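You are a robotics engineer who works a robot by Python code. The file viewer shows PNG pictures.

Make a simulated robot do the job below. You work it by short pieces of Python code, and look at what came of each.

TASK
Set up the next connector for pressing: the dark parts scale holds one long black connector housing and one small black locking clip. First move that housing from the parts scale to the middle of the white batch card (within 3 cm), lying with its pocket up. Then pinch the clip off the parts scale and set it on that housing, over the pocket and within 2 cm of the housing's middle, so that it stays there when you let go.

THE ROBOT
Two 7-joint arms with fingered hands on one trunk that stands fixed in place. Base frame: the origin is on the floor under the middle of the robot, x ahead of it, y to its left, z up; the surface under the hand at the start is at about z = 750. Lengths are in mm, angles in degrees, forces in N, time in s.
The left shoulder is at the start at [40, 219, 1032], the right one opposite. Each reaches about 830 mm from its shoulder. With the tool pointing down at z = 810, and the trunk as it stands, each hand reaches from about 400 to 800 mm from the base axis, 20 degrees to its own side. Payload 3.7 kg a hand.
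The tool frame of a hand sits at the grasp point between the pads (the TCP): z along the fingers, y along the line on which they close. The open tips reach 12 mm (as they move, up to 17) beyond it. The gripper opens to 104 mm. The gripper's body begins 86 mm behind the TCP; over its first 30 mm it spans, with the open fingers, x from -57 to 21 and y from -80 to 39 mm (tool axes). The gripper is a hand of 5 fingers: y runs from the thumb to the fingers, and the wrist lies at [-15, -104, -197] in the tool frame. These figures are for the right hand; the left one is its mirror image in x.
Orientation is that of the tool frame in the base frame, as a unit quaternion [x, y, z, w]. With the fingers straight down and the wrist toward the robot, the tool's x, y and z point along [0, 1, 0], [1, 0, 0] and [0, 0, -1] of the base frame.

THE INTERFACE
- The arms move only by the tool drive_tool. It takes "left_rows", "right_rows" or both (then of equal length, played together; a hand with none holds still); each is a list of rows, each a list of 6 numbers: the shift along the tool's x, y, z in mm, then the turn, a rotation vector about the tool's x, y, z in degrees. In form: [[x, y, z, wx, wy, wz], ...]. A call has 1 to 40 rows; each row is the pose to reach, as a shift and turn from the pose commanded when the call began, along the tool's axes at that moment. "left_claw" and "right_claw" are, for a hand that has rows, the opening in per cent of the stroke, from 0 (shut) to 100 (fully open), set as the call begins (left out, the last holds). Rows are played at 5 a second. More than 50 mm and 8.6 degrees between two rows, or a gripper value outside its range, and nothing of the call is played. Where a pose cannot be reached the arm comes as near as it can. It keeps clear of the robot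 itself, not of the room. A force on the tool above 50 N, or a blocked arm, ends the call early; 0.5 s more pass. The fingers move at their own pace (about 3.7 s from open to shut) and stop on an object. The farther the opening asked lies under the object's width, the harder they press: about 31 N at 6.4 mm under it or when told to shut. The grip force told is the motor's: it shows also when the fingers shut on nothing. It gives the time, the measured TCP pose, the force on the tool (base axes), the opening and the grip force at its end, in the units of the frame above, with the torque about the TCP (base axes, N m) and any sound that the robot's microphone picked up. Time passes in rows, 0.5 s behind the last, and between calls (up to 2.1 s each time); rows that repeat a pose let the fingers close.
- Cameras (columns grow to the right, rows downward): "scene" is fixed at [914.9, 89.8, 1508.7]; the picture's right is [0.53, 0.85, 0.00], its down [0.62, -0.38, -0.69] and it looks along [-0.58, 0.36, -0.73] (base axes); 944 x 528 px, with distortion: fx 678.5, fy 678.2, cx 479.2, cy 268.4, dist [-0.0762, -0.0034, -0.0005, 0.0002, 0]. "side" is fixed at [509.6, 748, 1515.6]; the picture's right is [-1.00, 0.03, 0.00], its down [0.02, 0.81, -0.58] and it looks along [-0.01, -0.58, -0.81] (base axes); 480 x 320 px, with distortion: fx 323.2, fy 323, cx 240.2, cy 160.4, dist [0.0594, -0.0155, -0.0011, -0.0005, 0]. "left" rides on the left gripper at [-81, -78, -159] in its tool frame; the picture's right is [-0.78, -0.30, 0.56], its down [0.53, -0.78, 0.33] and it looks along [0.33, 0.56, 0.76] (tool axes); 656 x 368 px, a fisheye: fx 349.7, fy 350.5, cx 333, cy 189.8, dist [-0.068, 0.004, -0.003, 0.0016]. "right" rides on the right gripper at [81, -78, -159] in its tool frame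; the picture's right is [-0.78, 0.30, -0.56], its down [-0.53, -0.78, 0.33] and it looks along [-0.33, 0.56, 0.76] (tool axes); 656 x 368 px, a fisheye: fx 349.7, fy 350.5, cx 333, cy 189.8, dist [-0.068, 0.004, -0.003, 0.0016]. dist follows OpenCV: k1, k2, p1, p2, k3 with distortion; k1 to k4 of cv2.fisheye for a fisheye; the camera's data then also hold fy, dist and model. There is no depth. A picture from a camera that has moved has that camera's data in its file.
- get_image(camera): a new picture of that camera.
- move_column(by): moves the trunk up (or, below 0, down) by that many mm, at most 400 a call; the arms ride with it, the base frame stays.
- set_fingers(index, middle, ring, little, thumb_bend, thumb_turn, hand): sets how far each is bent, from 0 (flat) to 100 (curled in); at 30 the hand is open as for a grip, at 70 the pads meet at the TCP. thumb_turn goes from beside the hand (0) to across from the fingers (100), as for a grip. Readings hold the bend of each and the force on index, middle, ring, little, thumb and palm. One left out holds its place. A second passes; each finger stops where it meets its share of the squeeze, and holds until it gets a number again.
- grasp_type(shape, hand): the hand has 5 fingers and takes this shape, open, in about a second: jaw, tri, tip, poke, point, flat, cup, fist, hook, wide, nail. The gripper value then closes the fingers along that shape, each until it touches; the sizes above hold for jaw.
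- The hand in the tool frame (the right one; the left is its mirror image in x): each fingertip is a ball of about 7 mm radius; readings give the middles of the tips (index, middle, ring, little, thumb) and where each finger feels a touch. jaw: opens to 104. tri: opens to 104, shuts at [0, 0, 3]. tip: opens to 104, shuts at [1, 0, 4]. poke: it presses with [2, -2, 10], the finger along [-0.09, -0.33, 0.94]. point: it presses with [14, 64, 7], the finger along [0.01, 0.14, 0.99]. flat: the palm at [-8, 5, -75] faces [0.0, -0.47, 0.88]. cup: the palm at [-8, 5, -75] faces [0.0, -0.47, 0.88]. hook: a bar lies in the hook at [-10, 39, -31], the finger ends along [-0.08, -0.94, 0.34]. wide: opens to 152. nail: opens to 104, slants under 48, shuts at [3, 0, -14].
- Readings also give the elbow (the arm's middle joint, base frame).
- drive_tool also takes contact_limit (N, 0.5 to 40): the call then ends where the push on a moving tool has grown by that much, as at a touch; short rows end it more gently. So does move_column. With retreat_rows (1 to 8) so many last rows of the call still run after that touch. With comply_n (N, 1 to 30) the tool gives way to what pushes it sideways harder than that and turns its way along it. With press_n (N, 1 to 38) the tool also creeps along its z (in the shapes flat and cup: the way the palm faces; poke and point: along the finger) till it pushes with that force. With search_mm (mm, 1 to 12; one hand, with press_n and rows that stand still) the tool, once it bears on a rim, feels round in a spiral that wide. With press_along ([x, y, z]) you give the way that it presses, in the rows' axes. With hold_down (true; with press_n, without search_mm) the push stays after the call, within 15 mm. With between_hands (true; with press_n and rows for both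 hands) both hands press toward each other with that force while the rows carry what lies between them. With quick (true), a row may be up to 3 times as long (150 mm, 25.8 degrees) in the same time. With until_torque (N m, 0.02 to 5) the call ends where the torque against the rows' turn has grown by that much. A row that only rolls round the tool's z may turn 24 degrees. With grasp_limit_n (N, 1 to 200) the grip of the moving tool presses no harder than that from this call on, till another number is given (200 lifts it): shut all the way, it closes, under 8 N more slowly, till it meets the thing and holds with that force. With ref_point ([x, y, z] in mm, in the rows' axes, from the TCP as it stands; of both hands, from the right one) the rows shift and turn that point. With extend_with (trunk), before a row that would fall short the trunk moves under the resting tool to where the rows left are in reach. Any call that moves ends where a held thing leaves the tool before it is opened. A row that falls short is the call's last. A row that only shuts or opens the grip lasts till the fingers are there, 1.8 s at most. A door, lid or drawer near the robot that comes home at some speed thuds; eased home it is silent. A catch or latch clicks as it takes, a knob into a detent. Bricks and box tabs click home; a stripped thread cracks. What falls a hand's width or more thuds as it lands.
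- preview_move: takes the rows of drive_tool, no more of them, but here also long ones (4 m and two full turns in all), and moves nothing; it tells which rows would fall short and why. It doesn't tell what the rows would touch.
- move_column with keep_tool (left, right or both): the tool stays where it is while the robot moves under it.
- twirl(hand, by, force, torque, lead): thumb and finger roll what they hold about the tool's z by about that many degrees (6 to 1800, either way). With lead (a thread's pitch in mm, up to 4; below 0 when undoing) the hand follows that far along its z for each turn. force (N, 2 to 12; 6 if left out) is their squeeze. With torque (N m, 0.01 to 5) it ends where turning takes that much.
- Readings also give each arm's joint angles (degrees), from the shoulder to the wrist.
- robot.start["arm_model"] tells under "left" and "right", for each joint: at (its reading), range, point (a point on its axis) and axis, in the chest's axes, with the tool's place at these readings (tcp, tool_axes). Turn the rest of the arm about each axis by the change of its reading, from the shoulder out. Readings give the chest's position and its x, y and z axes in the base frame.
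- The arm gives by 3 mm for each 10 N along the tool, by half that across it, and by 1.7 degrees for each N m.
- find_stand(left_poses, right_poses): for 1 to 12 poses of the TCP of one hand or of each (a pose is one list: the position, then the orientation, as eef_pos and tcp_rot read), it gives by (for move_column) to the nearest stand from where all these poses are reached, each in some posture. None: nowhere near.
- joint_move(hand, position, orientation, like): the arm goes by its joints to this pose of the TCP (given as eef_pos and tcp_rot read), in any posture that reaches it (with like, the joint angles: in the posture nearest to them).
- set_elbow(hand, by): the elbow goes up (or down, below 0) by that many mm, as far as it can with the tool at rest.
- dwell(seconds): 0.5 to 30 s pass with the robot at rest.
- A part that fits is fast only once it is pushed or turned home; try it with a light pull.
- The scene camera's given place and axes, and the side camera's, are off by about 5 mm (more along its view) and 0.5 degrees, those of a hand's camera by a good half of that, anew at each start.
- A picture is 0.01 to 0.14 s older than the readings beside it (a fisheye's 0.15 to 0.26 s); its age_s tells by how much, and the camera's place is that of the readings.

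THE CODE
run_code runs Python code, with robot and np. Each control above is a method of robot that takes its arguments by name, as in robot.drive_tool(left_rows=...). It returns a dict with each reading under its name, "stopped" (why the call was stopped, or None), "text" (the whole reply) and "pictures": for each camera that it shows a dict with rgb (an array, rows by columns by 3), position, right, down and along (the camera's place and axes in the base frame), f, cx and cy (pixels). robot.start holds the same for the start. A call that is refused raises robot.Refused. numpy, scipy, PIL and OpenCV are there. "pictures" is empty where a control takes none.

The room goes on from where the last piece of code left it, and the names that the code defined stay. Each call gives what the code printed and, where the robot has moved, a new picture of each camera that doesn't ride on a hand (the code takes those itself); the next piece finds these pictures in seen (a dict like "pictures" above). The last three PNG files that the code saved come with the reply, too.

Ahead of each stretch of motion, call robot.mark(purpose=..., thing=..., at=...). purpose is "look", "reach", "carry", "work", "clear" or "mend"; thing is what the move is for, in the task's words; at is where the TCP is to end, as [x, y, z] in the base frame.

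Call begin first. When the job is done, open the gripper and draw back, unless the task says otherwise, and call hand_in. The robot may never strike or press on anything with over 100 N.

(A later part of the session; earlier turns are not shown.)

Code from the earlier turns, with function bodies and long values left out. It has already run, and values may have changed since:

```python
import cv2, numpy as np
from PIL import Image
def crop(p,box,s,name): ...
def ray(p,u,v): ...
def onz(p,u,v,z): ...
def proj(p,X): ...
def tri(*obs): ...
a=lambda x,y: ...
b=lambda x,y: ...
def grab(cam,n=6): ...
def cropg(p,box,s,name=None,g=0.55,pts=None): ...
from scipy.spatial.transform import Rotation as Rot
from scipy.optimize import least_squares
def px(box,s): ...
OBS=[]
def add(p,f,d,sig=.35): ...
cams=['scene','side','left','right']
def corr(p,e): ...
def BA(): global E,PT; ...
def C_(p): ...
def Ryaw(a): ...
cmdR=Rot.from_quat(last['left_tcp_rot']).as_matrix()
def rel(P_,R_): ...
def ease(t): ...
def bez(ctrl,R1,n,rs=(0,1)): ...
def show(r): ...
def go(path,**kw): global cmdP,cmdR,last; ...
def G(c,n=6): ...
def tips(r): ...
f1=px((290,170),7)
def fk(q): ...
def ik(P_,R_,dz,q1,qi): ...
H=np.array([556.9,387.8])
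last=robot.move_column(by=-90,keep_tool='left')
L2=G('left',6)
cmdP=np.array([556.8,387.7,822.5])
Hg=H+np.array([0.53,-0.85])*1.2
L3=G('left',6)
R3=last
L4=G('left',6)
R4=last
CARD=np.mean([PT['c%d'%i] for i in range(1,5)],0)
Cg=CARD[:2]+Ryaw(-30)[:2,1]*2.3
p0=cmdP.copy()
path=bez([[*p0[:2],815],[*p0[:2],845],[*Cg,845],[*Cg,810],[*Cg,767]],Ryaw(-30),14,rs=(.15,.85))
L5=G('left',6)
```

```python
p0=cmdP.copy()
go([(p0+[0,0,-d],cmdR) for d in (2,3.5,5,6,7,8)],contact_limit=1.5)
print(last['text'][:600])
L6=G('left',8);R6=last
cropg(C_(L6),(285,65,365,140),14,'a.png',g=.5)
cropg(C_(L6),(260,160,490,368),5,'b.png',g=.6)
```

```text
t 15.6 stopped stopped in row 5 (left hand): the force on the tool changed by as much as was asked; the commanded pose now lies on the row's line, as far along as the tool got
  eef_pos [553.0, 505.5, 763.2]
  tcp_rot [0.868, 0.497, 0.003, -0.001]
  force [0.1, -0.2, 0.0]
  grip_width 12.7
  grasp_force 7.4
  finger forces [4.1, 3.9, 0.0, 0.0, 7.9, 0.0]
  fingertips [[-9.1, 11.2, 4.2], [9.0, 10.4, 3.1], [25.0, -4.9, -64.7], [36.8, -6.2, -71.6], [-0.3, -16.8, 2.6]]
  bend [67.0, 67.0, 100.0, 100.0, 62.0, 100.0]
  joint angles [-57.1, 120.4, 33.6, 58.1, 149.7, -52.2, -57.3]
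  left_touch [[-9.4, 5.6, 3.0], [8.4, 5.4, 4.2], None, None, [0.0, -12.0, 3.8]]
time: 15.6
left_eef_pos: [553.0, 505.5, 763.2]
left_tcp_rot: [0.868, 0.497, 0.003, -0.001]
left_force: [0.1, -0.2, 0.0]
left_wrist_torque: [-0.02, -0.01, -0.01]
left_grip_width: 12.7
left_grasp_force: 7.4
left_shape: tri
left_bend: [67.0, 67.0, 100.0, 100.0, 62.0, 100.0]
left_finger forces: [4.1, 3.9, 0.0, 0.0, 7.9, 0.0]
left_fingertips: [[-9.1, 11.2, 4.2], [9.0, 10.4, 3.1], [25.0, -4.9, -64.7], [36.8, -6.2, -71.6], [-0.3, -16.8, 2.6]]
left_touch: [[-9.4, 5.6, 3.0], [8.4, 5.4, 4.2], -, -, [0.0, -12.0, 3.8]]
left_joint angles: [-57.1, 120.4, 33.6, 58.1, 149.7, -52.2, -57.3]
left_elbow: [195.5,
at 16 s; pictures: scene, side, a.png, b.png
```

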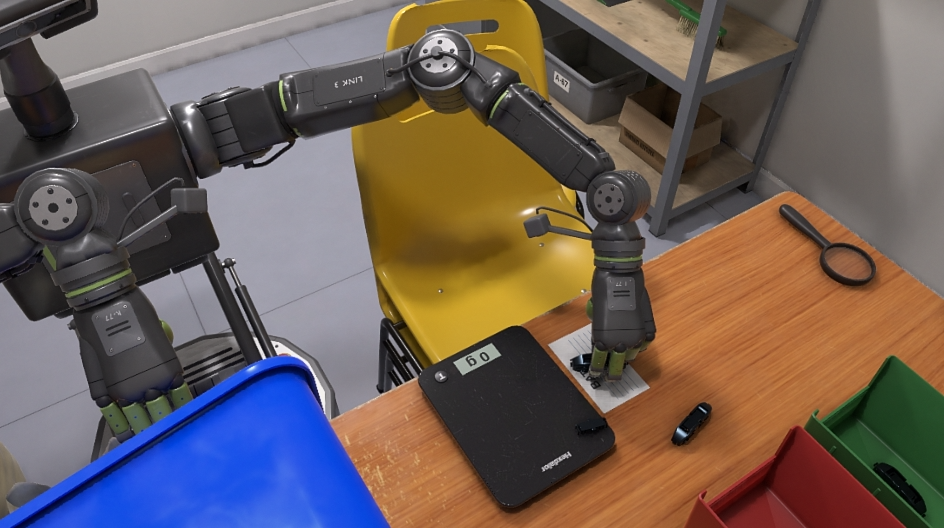

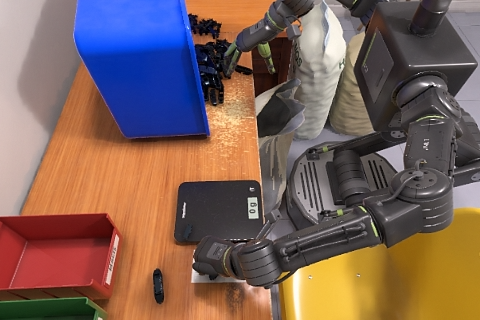

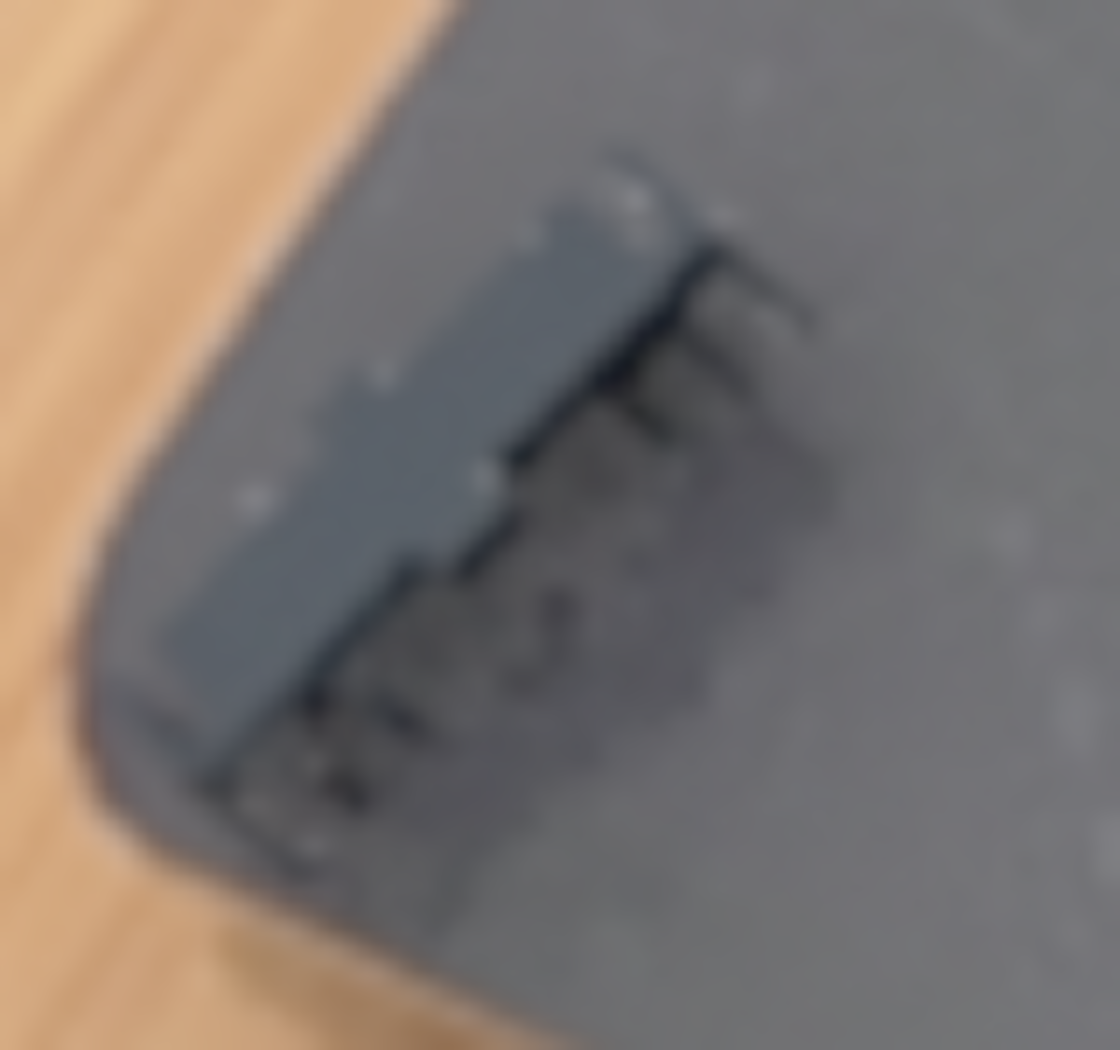

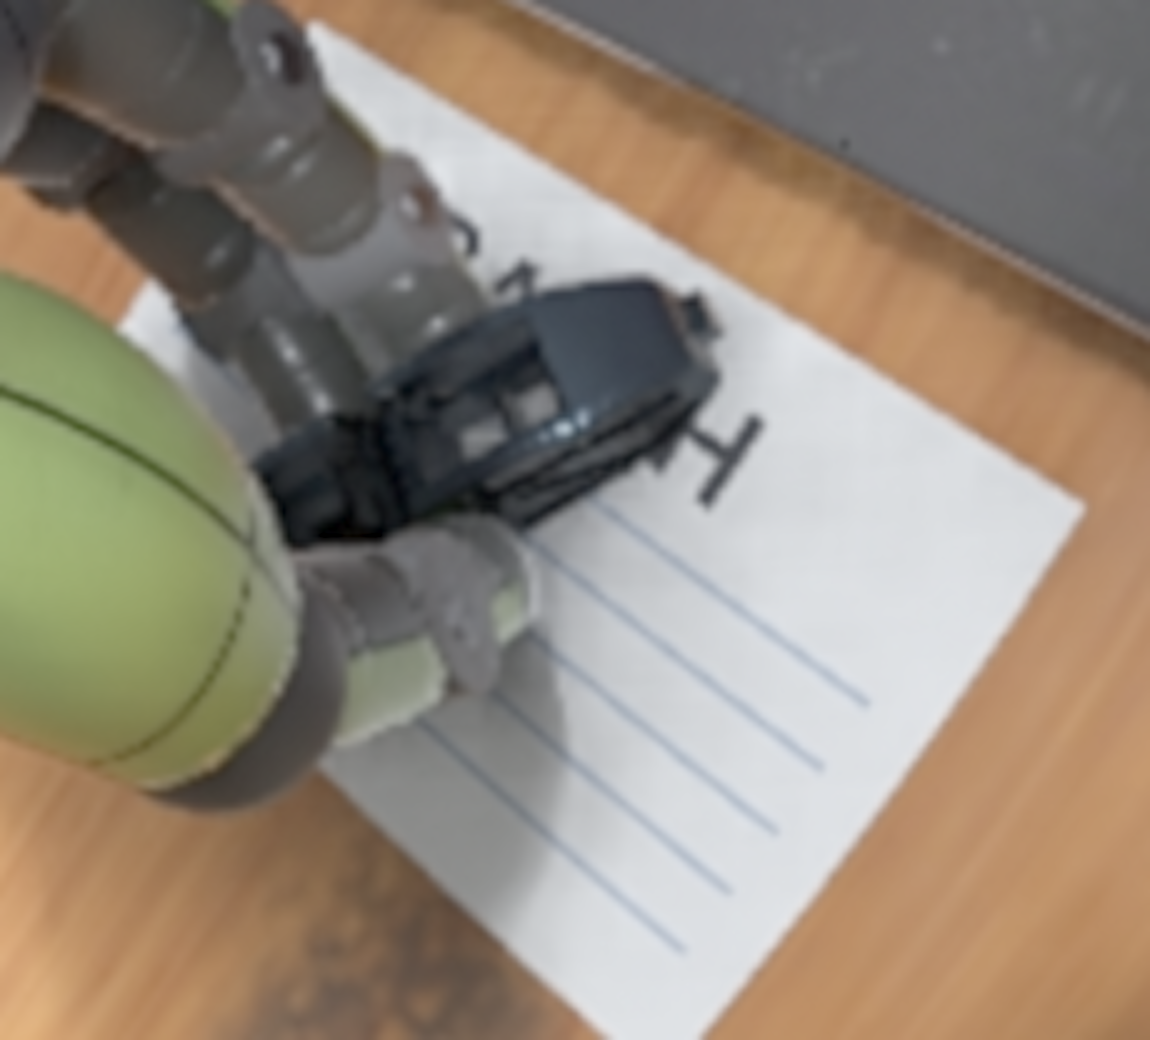

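```python
f3=px((285,65),14); f4=px((260,160),5)
cropg(C_(L6),(535,40,625,165),8,'a.png',g=1,pts=[PT['d%d'%i] for i in range(1,5)])
S6=G('scene',10)
cropg(S6,(568,410,616,444),24,'b.png',g=.45)
```

```text
at 16 s; pictures: a.png, b.png
```

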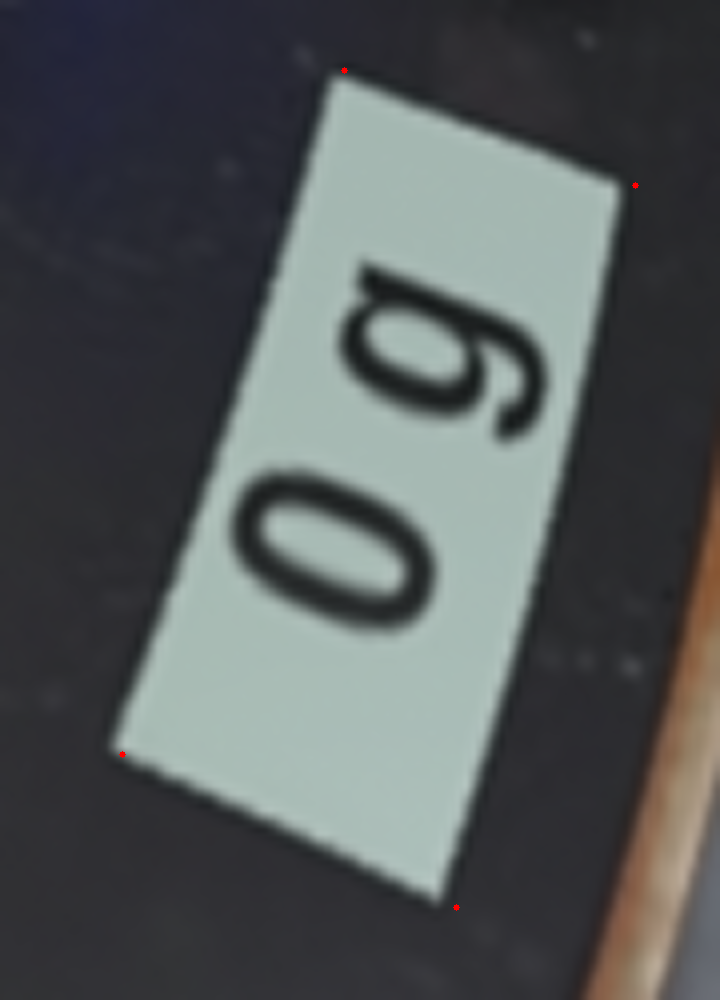

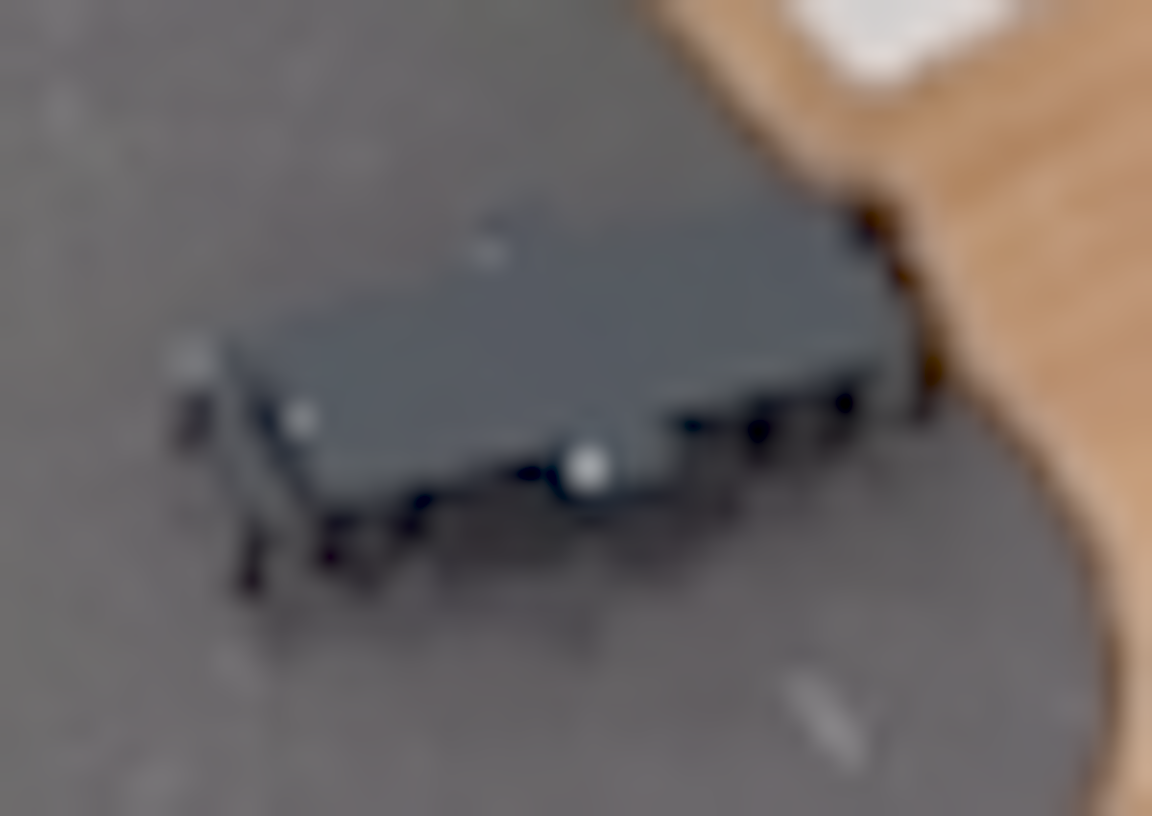

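```python
f5=px((535,40),8); f6=px((568,410),24)
add(L6,f5,dict(d1=(441,906),d2=(109,749),d3=(333,72),d4=(624,185)))
add(L6,f4,dict(c1=(1088,506),c4=(312,17)))
add(L6,f3,dict(k2=(565,197),k3=(160,640),t1=(480,535),t2=(340,390)),.8)
add(L6,f3,dict(k1=(665,280),k4=(245,725)),1.5)
add(S6,f6,dict(k1=(240,335),k2=(325,500),k3=(900,345),k4=(815,195),t1=(520,205),t2=(625,475)),.6)
f7=px((260,160),6)
add(L2,f1,dict(p1=(797,604),p2=(755,494),p3=(360,715)),.7)
add(L3,f7,dict(p1=(692,497),p2=(650,385)),.7)
def shift(p,d):
    q=dict(p); q['position']=p['position']+d[:3]; Rm=Rot.from_rotvec(np.radians(d[3:])).as_matrix()
    for k in ('right','down','along'): q[k]=Rm@p[k]
    return q
def BA(verbose=True):
    global E,PT
    names=sorted({o[1] for o in OBS}); pics=list({id(o[0]):o[0] for o in OBS if o[0]['cam'] in('left','right')}.values()); n0=24+6*len(pics)
    X0=[tri(*[(o[0],*o[2]) for o in OBS if o[1]==n])[0] for n in names]
    groups={}
    for o in OBS: groups.setdefault(id(o[0]),[]).append(o)
    def res(x):
        e=dict(zip(cams,x[:24].reshape(4,6))); dd=dict(zip(map(id,pics),x[24:n0].reshape(-1,6))); X=dict(zip(names,x[n0:].reshape(-1,3)))
        r=[]
        for g in groups.values():
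            p=g[0][0]; q=shift(corr(p,e[p['cam']]),dd.get(id(p),np.zeros(6)))
            r.append(((proj(q,[X[o[1]] for o in g])-[o[2] for o in g])/np.array([[o[3]] for o in g])).ravel())
        for c in cams: r.append(e[c]/(np.array([3,3,6,.3,.3,.3])*(1 if c in('scene','side') else .6)))
        for d in dd.values(): r.append(d/[.8,.8,.8,.1,.1,.1])
        for g in 'cdk':
            z=np.array([X[g+str(i)][2] for i in range(1,5)]); r.append((z-z.mean())/.15)
        return np.concatenate(r)
    s=least_squares(res,np.concatenate([np.zeros(n0),np.ravel(X0)]))
    E=dict(zip(cams,s.x[:24].reshape(4,6))); PT=dict(zip(names,s.x[n0:].reshape(-1,3)))
    for p,d in zip(pics,s.x[24:n0].reshape(-1,6)): p['dd']=d
    C=np.sqrt(np.diag(np.linalg.inv(s.jac.T@s.jac)))
    print('cost',s.cost,len(s.fun)); print(E,C[12:18]); print(s.x[24:n0].reshape(-1,6))
    for i,n in enumerate(names): print(n,PT[n],C[n0+3*i:n0+3+3*i])
def C_(p): return shift(corr(p,E[p['cam']]),p.get('dd',np.zeros(6)))
BA()
K=np.mean([PT[k] for k in ['k1','k2','k3','k4','t1','t2']],0); d=PT['k3']+PT['k4']-PT['k1']-PT['k2']; print(K,np.degrees(np.arctan2(d[1],d[0])),np.linalg.norm(d)/2)
zs=PT['d1'][2]-.2
print([onz(C_(L6),*f3(*q),zs) for q in [(812,325),(305,872)]],[onz(C_(L6),*f3(*q),K[2]-1) for q in [(712,250),(207,785)]])
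```

```text
cost 15.714783185540027 194
{'scene': array([ 1.41,  2.13,  2.63, -0.18,  0.06,  0.15]), 'side': array([ 1.05,  1.29,  0.29, -0.28,  0.18,  0.25]), 'left': array([-0.64,  0.92, -2.81, -0.08, -0.  , -0.12]), 'right': array([-0.15, -0.26, -2.23, -0.02, -0.01,  0.09])} [1.28 1.27 1.86 0.13 0.13 0.13]
[[-0.08 -0.    0.12  0.03 -0.01  0.  ]
 [-0.03  0.09  0.08  0.02 -0.   -0.02]
 [-0.11  0.28 -0.31  0.02  0.02 -0.01]
 [-0.76 -0.16 -0.18 -0.04  0.08  0.06]
 [ 0.88 -0.54  0.52 -0.03 -0.07 -0.01]
 [ 0.05  0.21 -0.04  0.01 -0.    0.01]]
c1 [485.09 470.82 748.1 ] [1.17 1.17 2.51]
c2 [487.12 547.2  748.1 ] [1.28 1.36 2.51]
c3 [614.87 544.27 748.13] [1.46 1.41 2.51]
c4 [613.13 467.39 748.15] [1.43 1.24 2.5 ]
d1 [452.18 399.54 765.88] [1.09 1.05 2.36]
d2 [477.05 399.47 765.95] [1.11 1.06 2.36]
d3 [477.02 338.21 765.86] [1.1  1.03 2.36]
d4 [452.23 338.47 765.89] [1.08 1.03 2.36]
k1 [618.05 418.31 774.83] [1.52 1.31 2.4 ]
k2 [628.05 416.03 774.84] [1.5  1.24 2.4 ]
k3 [636.46 445.5  774.83] [1.54 1.28 2.4 ]
k4 [627.24 447.74 774.83] [1.56 1.35 2.4 ]
p1 [534.55 382.12 784.15] [1.23 1.09 2.42]
p2 [540.26 372.07 784.06] [1.24 1.09 2.4 ]
p3 [579.37 395.64 784.7 ] [1.34 1.13 2.41]
t1 [619.58 434.51 774.8 ] [1.5  1.25 2.46]
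t2 [634.93 429.61 774.85] [1.53 1.26 2.46]
[627.38 431.95 774.83] 73.3605883671415 30.737430796135506
[array([617.65, 415.56, 765.68]), array([627.76, 451.51, 765.68])] [array([617.66, 416.39, 773.83]), array([628.02, 450.9 , 773.83])]
at 16 s; pictures: none, as the robot has not moved
```

```python
cmdP=np.array([*Cg,762.6]); cmdR=Ryaw(-30)
robot.mark(purpose='clear',thing='connector housing',at=[float(Cg[0]),float(Cg[1]),812])
go([(cmdP.copy(),cmdR)]*4+bez([[*Cg,812]],cmdR,5),left_claw=34)
L7=G('left',8);R7=last;S7=G('scene',8)
cropg(C_(L7),(260,160,490,368),5,'a.png',g=.6,pts=[PT['c%d'%i] for i in range(1,5)])
```

```text
t 18.7 stopped None
  eef_pos [551.4, 506.4, 813.7]
  tcp_rot [0.868, 0.497, 0.003, -0.001]
  force [0.0, -1.4, 0.1]
  grip_width 35.5
  grasp_force 0.2
  finger forces [0.1, 0.0, 0.0, 0.0, 0.0, 0.0]
  fingertips [[-9.5, 25.6, 3.7], [8.8, 25.1, 4.0], [25.3, -7.5, -56.2], [35.9, -9.1, -61.8], [0.1, -26.6, 3.3]]
  bend [56.0, 56.0, 95.0, 96.0, 57.0, 100.0]
  joint angles [-51.2, 121.5, 33.2, 56.7, 147.4, -57.8, -54.0]
at 19 s; pictures: scene, side, a.png
```

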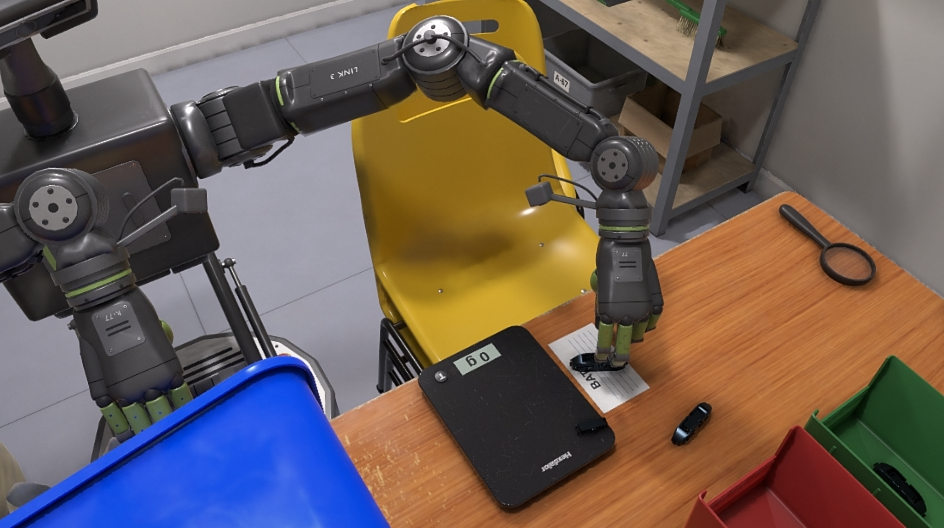

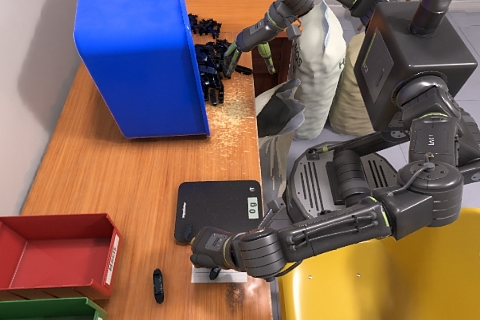

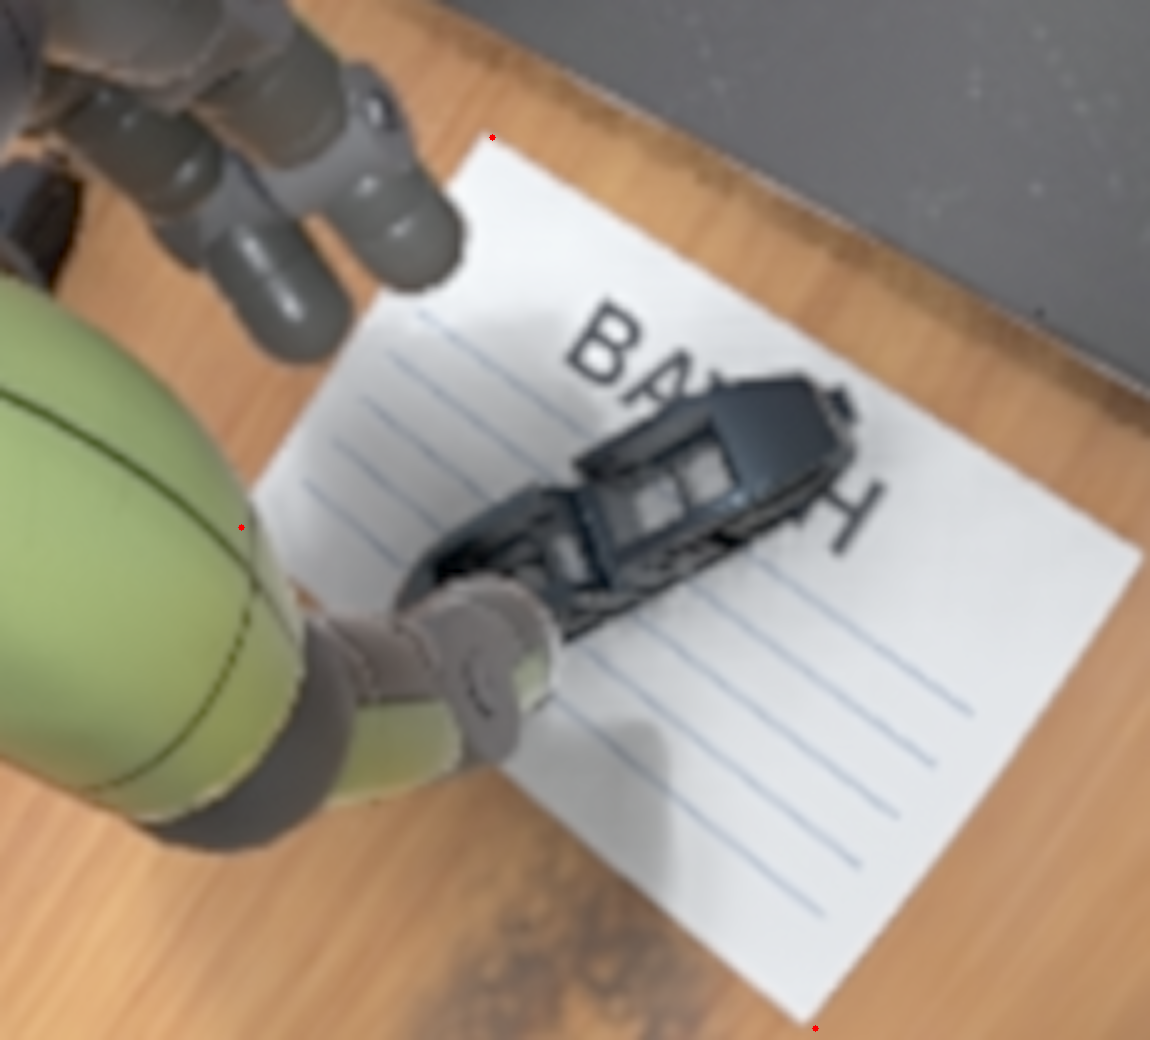

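```python
Rk=Ryaw(-16.6)
Kg=K[:2]+Rk[:2,1]*1.0+Rk[:2,0]*0.5
robot.mark(purpose='reach',thing='locking clip',at=[float(Kg[0]),float(Kg[1]),777])
robot.grasp_type(shape='tip',hand='left')
go(bez([[*Kg,825],[*Kg,794]],Rk,12),left_claw=29)
L8=G('left',8);R8=last;S8=G('scene',10);D8=G('side',6)
cropg(C_(L8),(280,170,420,320),7,'a.png',g=.5,pts=np.vstack([tips(R8)[[0,4]]]+[PT[k] for k in ['k1','k2','k3','k4','t1','t2']]))
Image.fromarray(L8['rgb']).resize((1312,736),Image.BICUBIC).save('b.png')
```

```text
t 22.5 stopped None
  eef_pos [627.6, 430.6, 794.2]
  tcp_rot [0.802, 0.597, -0.002, -0.002]
  force [-0.4, -0.8, 0.1]
  grip_width 29.3
  grasp_force 0.0
  finger forces [0.1, 0.0, 0.0, 0.1, 0.0, 0.0]
  fingertips [[-0.1, 22.6, 4.2], [9.2, -3.4, -46.5], [25.1, -7.3, -54.7], [37.3, -8.6, -62.5], [-0.2, -24.1, 3.1]]
  bend [57.0, 93.0, 95.0, 96.0, 58.0, 100.0]
  joint angles [-58.0, 135.4, 31.2, 56.4, 147.6, -43.2, -31.5]
at 22 s; pictures: scene, side, a.png, b.png
```

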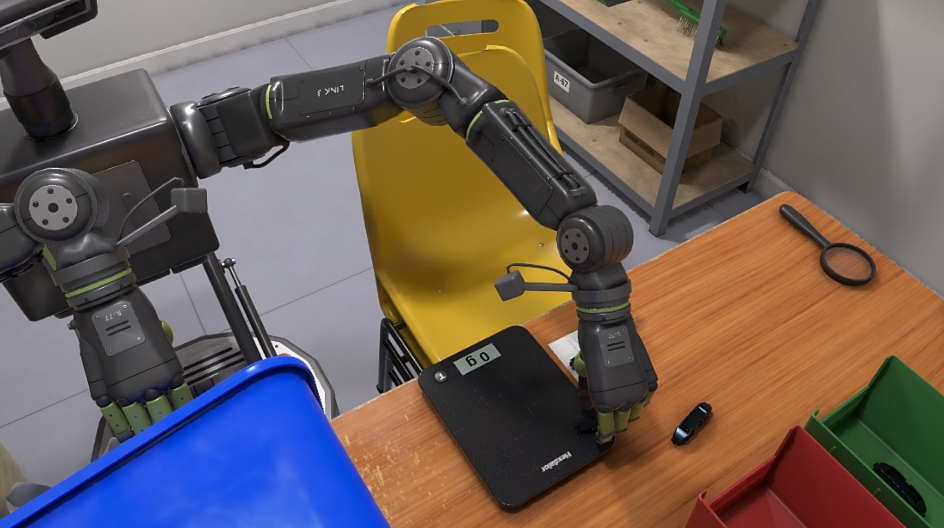

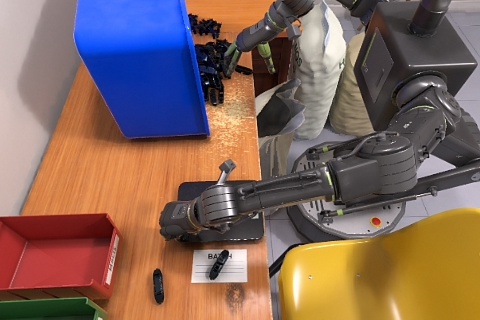

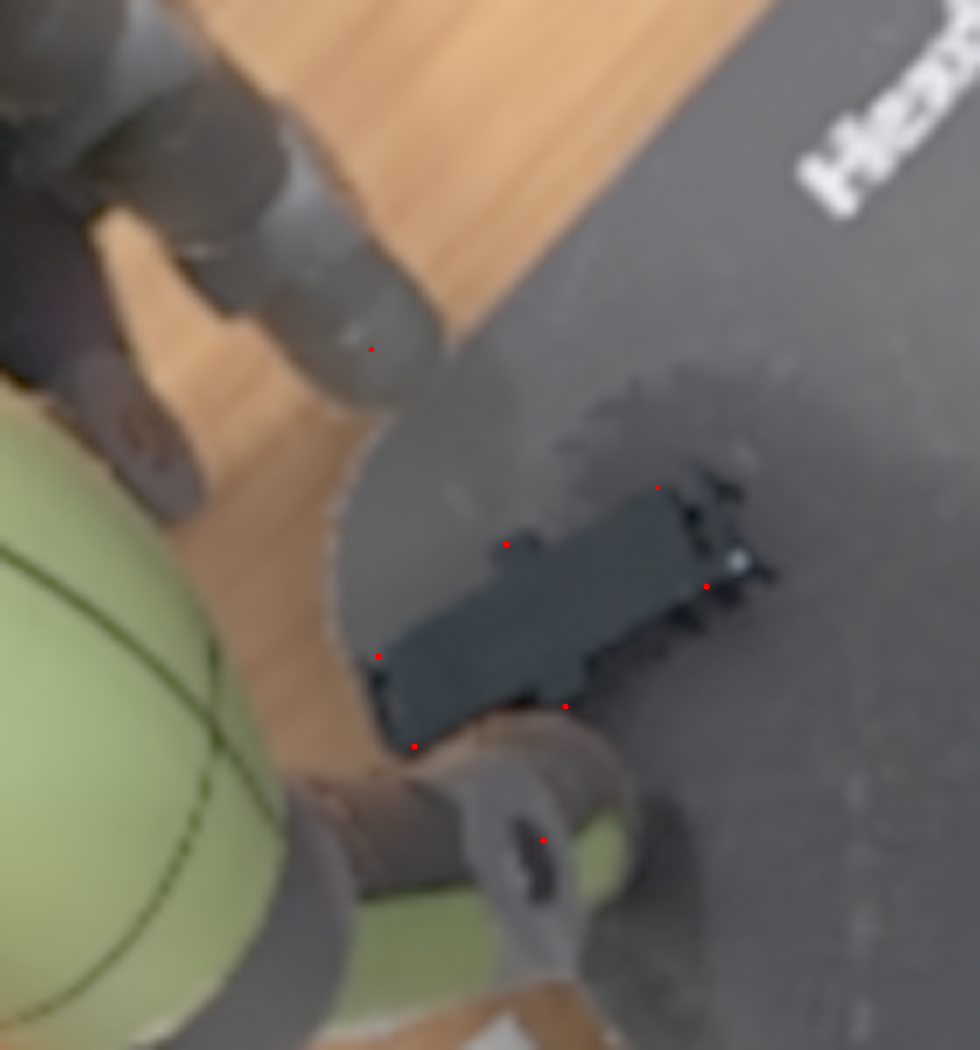

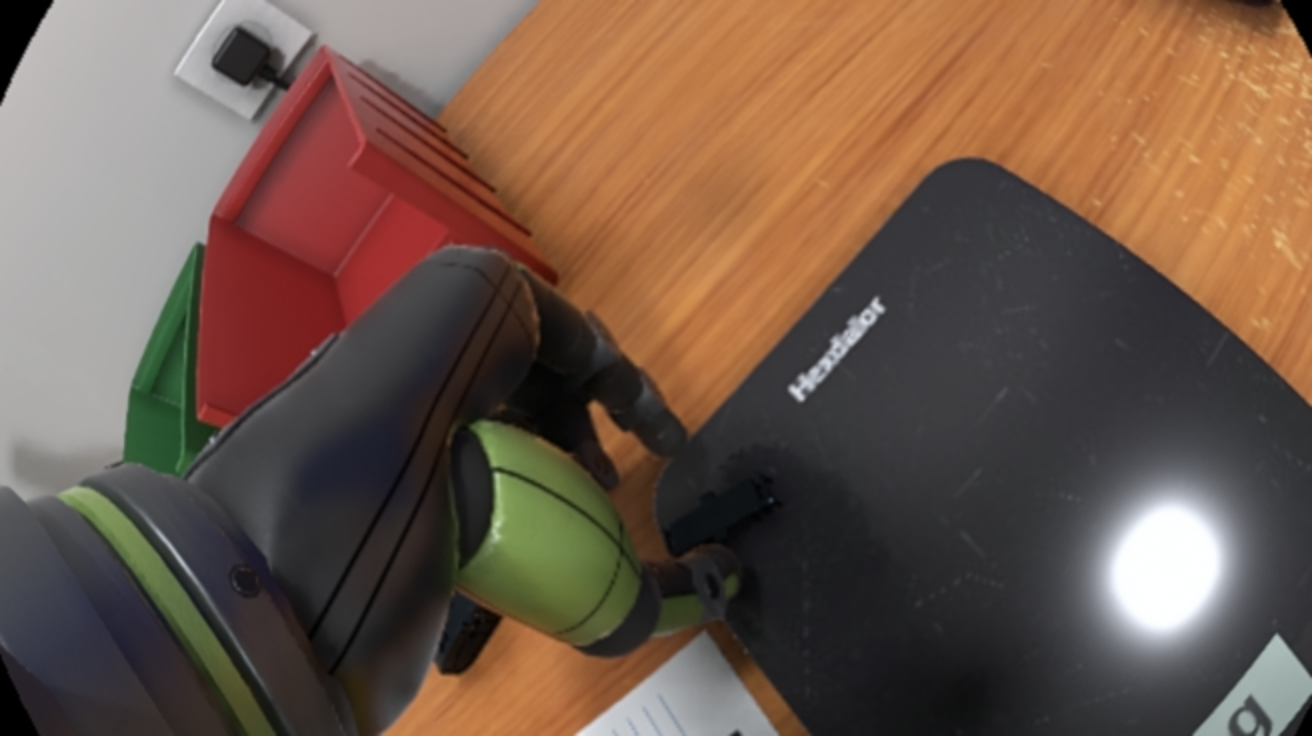

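```python
f8=px((280,170),7)
def intool(r,X): return Rot.from_quat(r['left_tcp_rot']).as_matrix().T@(X-np.array(r['left_eef_pos']))
q=[intool(R8,onz(C_(L8),*f8(*u),774.8)) for u in [(660,487),(705,590),(378,660),(415,752),(510,538),(565,703)]]
print(np.array(q),np.mean(q,0))
m=np.mean(q,0); tgt=cmdP+Rk@np.array([m[0]+0.2,m[1]+1.0,0]); print(cmdP,tgt)
assert np.linalg.norm(tgt-cmdP)<2.5
Kg=tgt[:2]
go([(np.array([*Kg,z]),Rk) for z in (791,786,782,779.5,778,777,776,775,774)],contact_limit=1.5)
L9=G('left',8);R9=last
cropg(C_(L9),(280,170,420,320),7,'a.png',g=.5,pts=np.vstack([tips(R9)[[0,4]]]+[PT[k] for k in ['k1','k2','k3','k4','t1','t2']]))
```

```text
[[-14.07   4.6   19.39]
 [-14.27  -5.74  19.44]
 [ 16.98   3.97  19.36]
 [ 16.5   -5.64  19.42]
 [  0.65   7.79  19.36]
 [  1.32  -8.43  19.45]] [ 1.18 -0.58 19.4 ]
[628.49 432.14 794.  ] [629.29 433.35 794.  ]
t 24.2 stopped stopped in row 6 (left hand): the force on the tool changed by as much as was asked; the commanded pose now lies on the row's line, as far along as the tool got
  eef_pos [628.5, 433.1, 780.8]
  tcp_rot [0.802, 0.597, -0.002, -0.002]
  force [-0.3, 0.3, 0.3]
  grip_width 29.8
  grasp_force 0.1
  finger forces [0.0, 0.0, 0.1, 0.1, 0.1, 0.0]
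  fingertips [[-0.1, 22.6, 4.2], [9.2, -3.4, -46.5], [25.1, -7.3, -54.7], [37.3, -8.6, -62.5], [-0.2, -24.1, 3.1]]
  bend [57.0, 93.0, 95.0, 96.0, 58.0, 100.0]
  joint angles [-59.9, 135.0, 32.0, 56.1, 147.6, -42.0, -32.3]
at 24 s; pictures: scene, side, a.png
```

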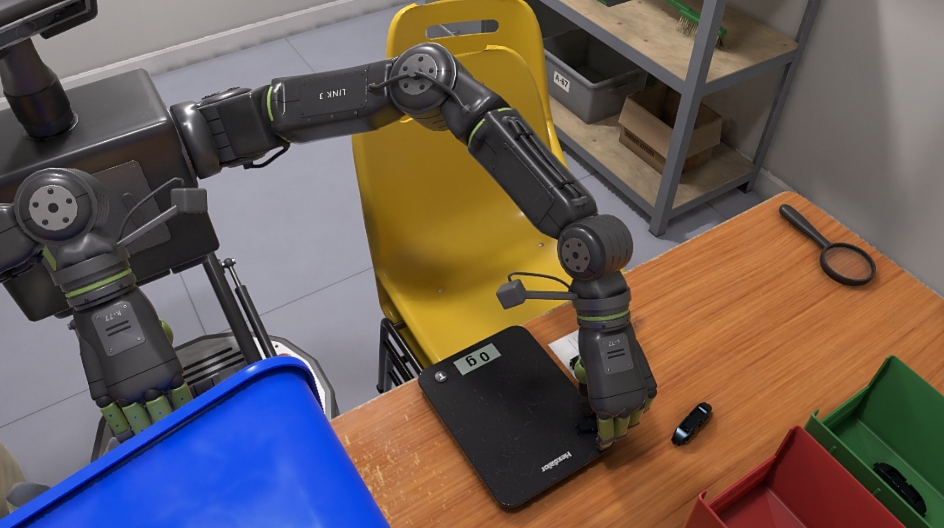

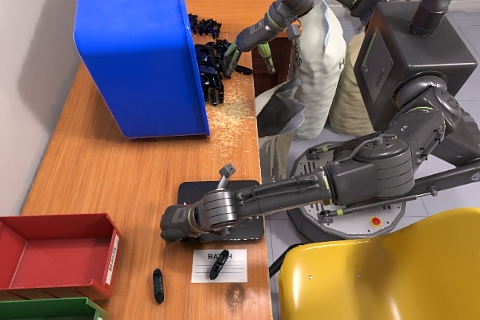

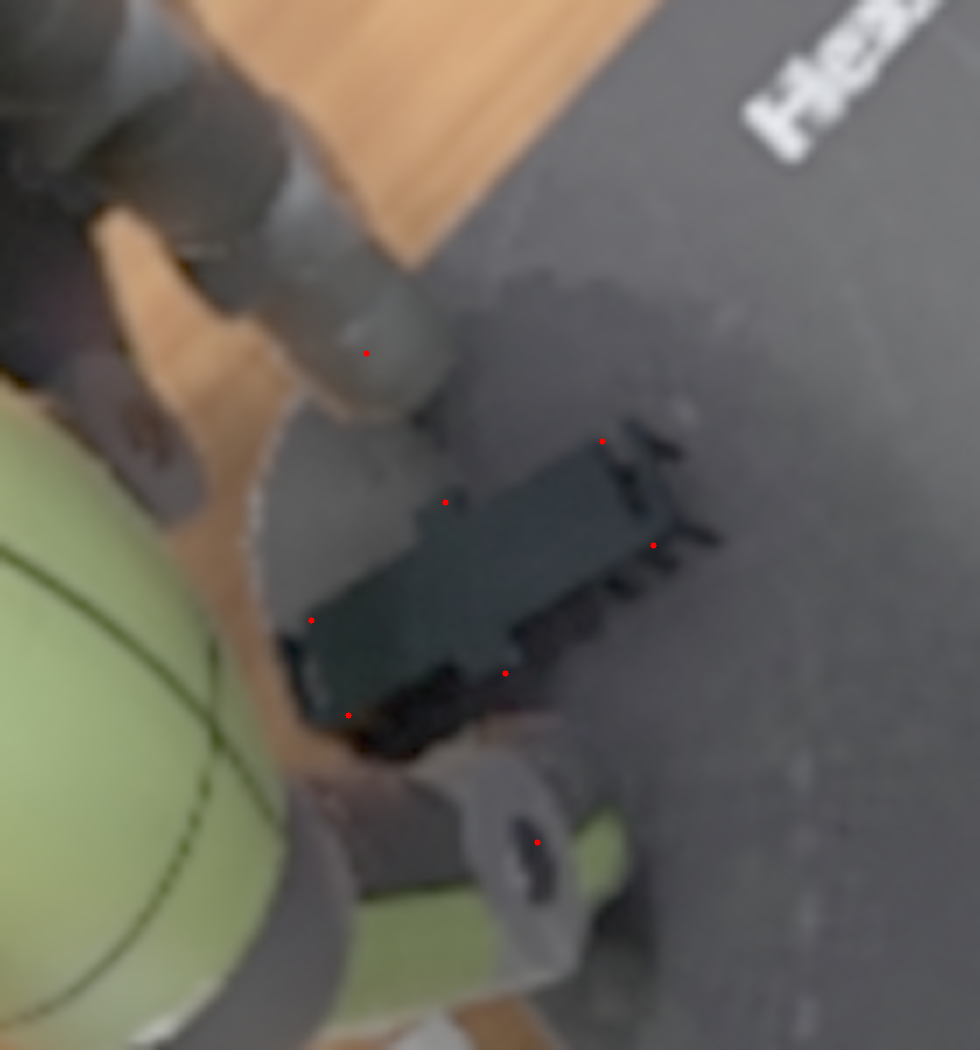

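```python
S9=G('scene',12)
def circ(p,c,r):
    v=c-p['position'];v/=np.linalg.norm(v);a=np.cross(v,[0,0,1]);a/=np.linalg.norm(a);b=np.cross(v,a)
    return np.array([c+r*(a*np.cos(t)+b*np.sin(t)) for t in np.linspace(0,6.283,25)])
T=tips(R9);Sc=C_(S9)
i1=cropg(Sc,(570,405,630,460),14,g=.5,pts=np.vstack([circ(Sc,T[0],7),circ(Sc,T[4],7)]+[PT[k] for k in ['k1','k2']]))
i2=cropg(Sc,(570,405,630,460),14,g=.5)
Image.fromarray(np.hstack([i1,i2])).save('a.png')
Q9=G('right',10);Qc=C_(Q9);print(proj(Qc,T[[0,4]]))
T7=tips(R7)
cropg(C_(S7),(565,330,640,385),14,'b.png',g=.5,pts=np.vstack([circ(Sc,T7[0],7),circ(Sc,T7[1],7)]))
Image.fromarray(Q9['rgb']).save('c.png')
```

```text
[[ 80.96 -18.73]
 [ 52.9   -5.89]]
at 24 s; pictures: a.png, b.png, c.png
```

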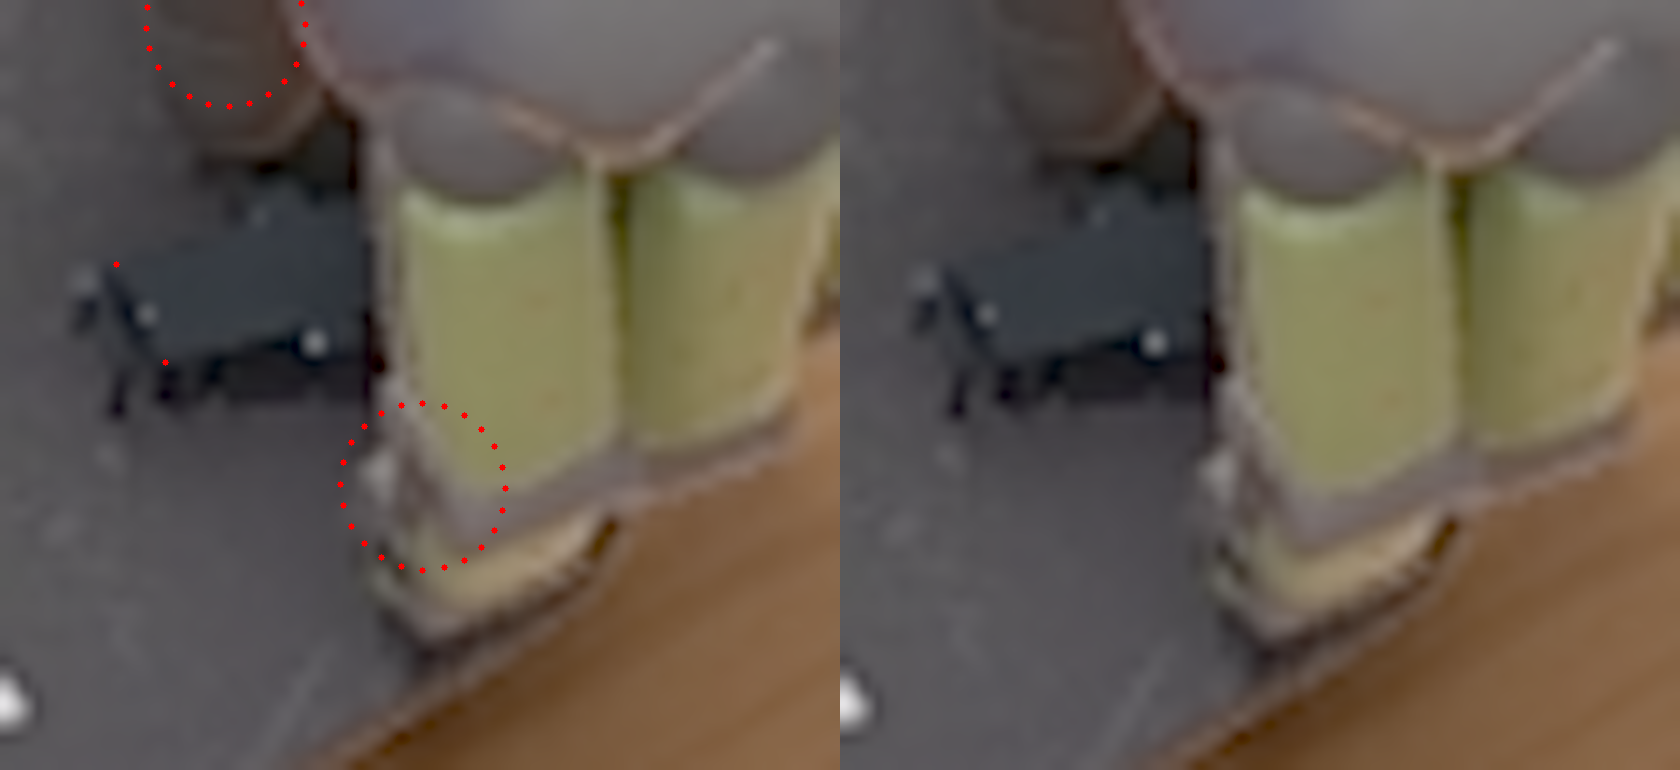

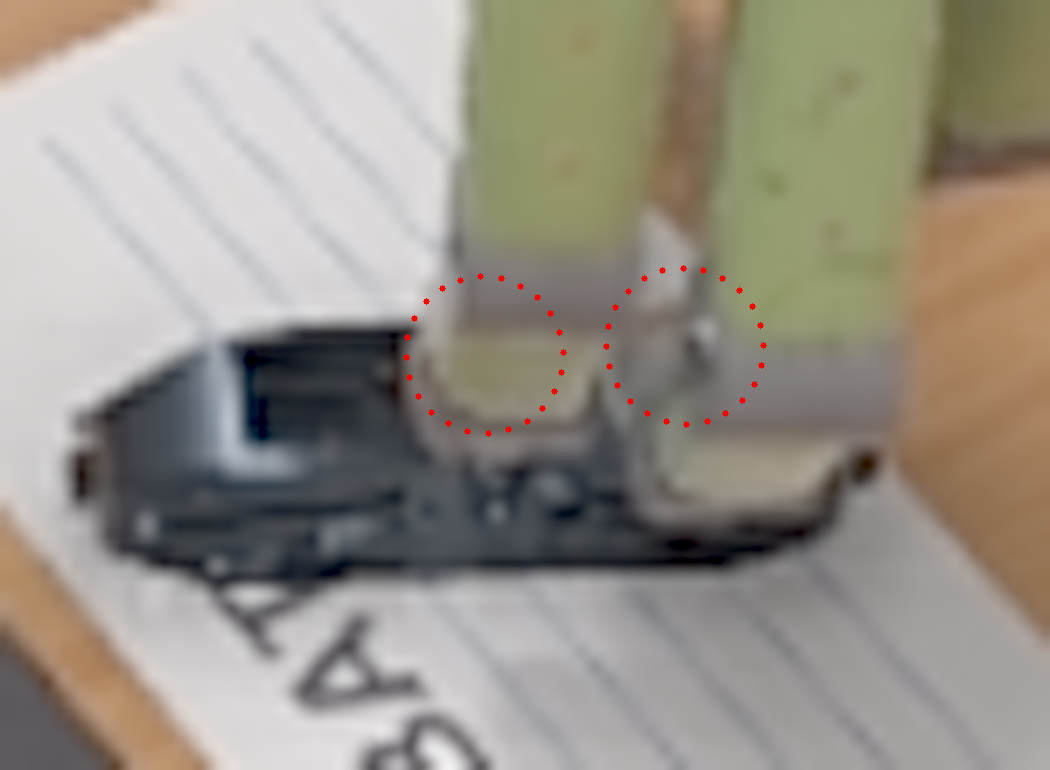

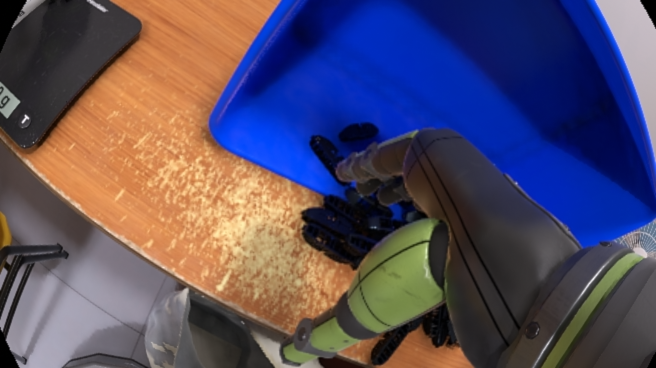

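```python
for zz in (775,777.5):
    q=[intool(R9,onz(C_(L9),*f8(*u),zz)) for u in [(598,440),(645,545),(305,620),(343,717),(437,500),(492,672)]]
    print(np.array(q),np.mean(q,0))
print(robot.preview_move(left_rows=[[0,0,0,0,0,0]])['text'],tips(R9))
```

```text
[[-16.25   4.68   5.79]
 [-16.59  -5.45   5.84]
 [ 14.62   4.33   5.76]
 [ 14.11  -5.35   5.82]
 [ -0.96   7.68   5.76]
 [ -0.27  -8.39   5.85]] [-0.89 -0.42  5.8 ]
[[-17.19   3.42   3.3 ]
 [-17.53  -6.56   3.35]
 [ 13.22   3.08   3.27]
 [ 12.7   -6.46   3.33]
 [ -2.13   6.38   3.27]
 [ -1.46  -9.46   3.35]] [-2.07 -1.6   3.31]
every row is in reach
left fingertips at the last pose, as now bent (base frame): [[650.0, 427.0, 777.0], [629.0, 443.0, 828.0], [630.0, 459.0, 836.0], [632.0, 471.0, 843.0], [606.0, 440.0, 778.0]] [[650.1  426.52 776.47]
 [628.14 442.85 827.31]
 [629.01 459.19 835.52]
 [631.31 471.25 843.32]
 [605.34 439.83 777.84]]
at 24 s; pictures: scene, side
```

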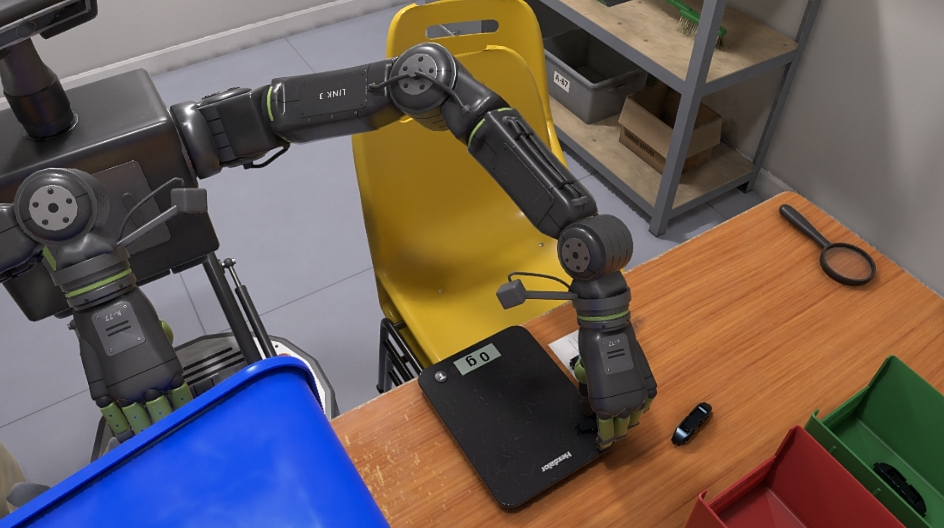

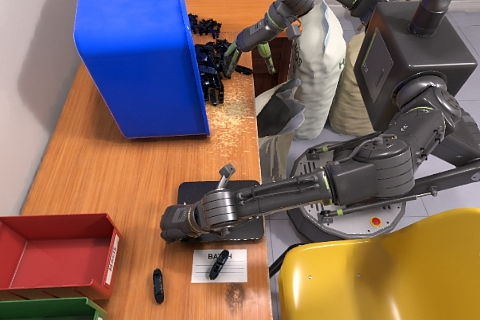

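```python
cmdP=np.array([*Kg,780.4]); cmdR=Rk
p1=cmdP+Rk@np.array([-1.6,-0.5,0.3])
go([(p1,Rk)]*7,left_claw=0,grasp_limit_n=4)
L10=G('left',8);R10=last
cropg(C_(L10),(280,170,420,320),7,'a.png',g=.5,pts=np.vstack([tips(R10)[[0,4]]]))
S10=G('scene',10);cropg(S10,(570,405,630,460),14,'b.png',g=.5)
```

```text
t 26.0 stopped None
  eef_pos [628.3, 430.8, 779.4]
  tcp_rot [0.802, 0.597, -0.002, -0.002]
  force [0.3, 0.2, 2.0]
  grip_width 12.0
  grasp_force 3.4
  finger forces [4.5, 0.0, 0.0, 0.1, 4.0, 0.0]
  fingertips [[-0.6, 12.2, 4.4], [8.9, -3.0, -53.2], [24.8, -6.3, -61.1], [35.7, -6.9, -66.4], [0.2, -14.5, 3.1]]
  bend [65.0, 97.0, 99.0, 100.0, 65.0, 100.0]
  joint angles [-59.7, 134.9, 31.8, 56.7, 147.4, -41.7, -31.9]
  left_touch [[-1.0, 7.5, 5.1], None, None, None, [-1.3, -8.7, 2.7]]
at 26 s; pictures: scene, side, a.png, b.png
```

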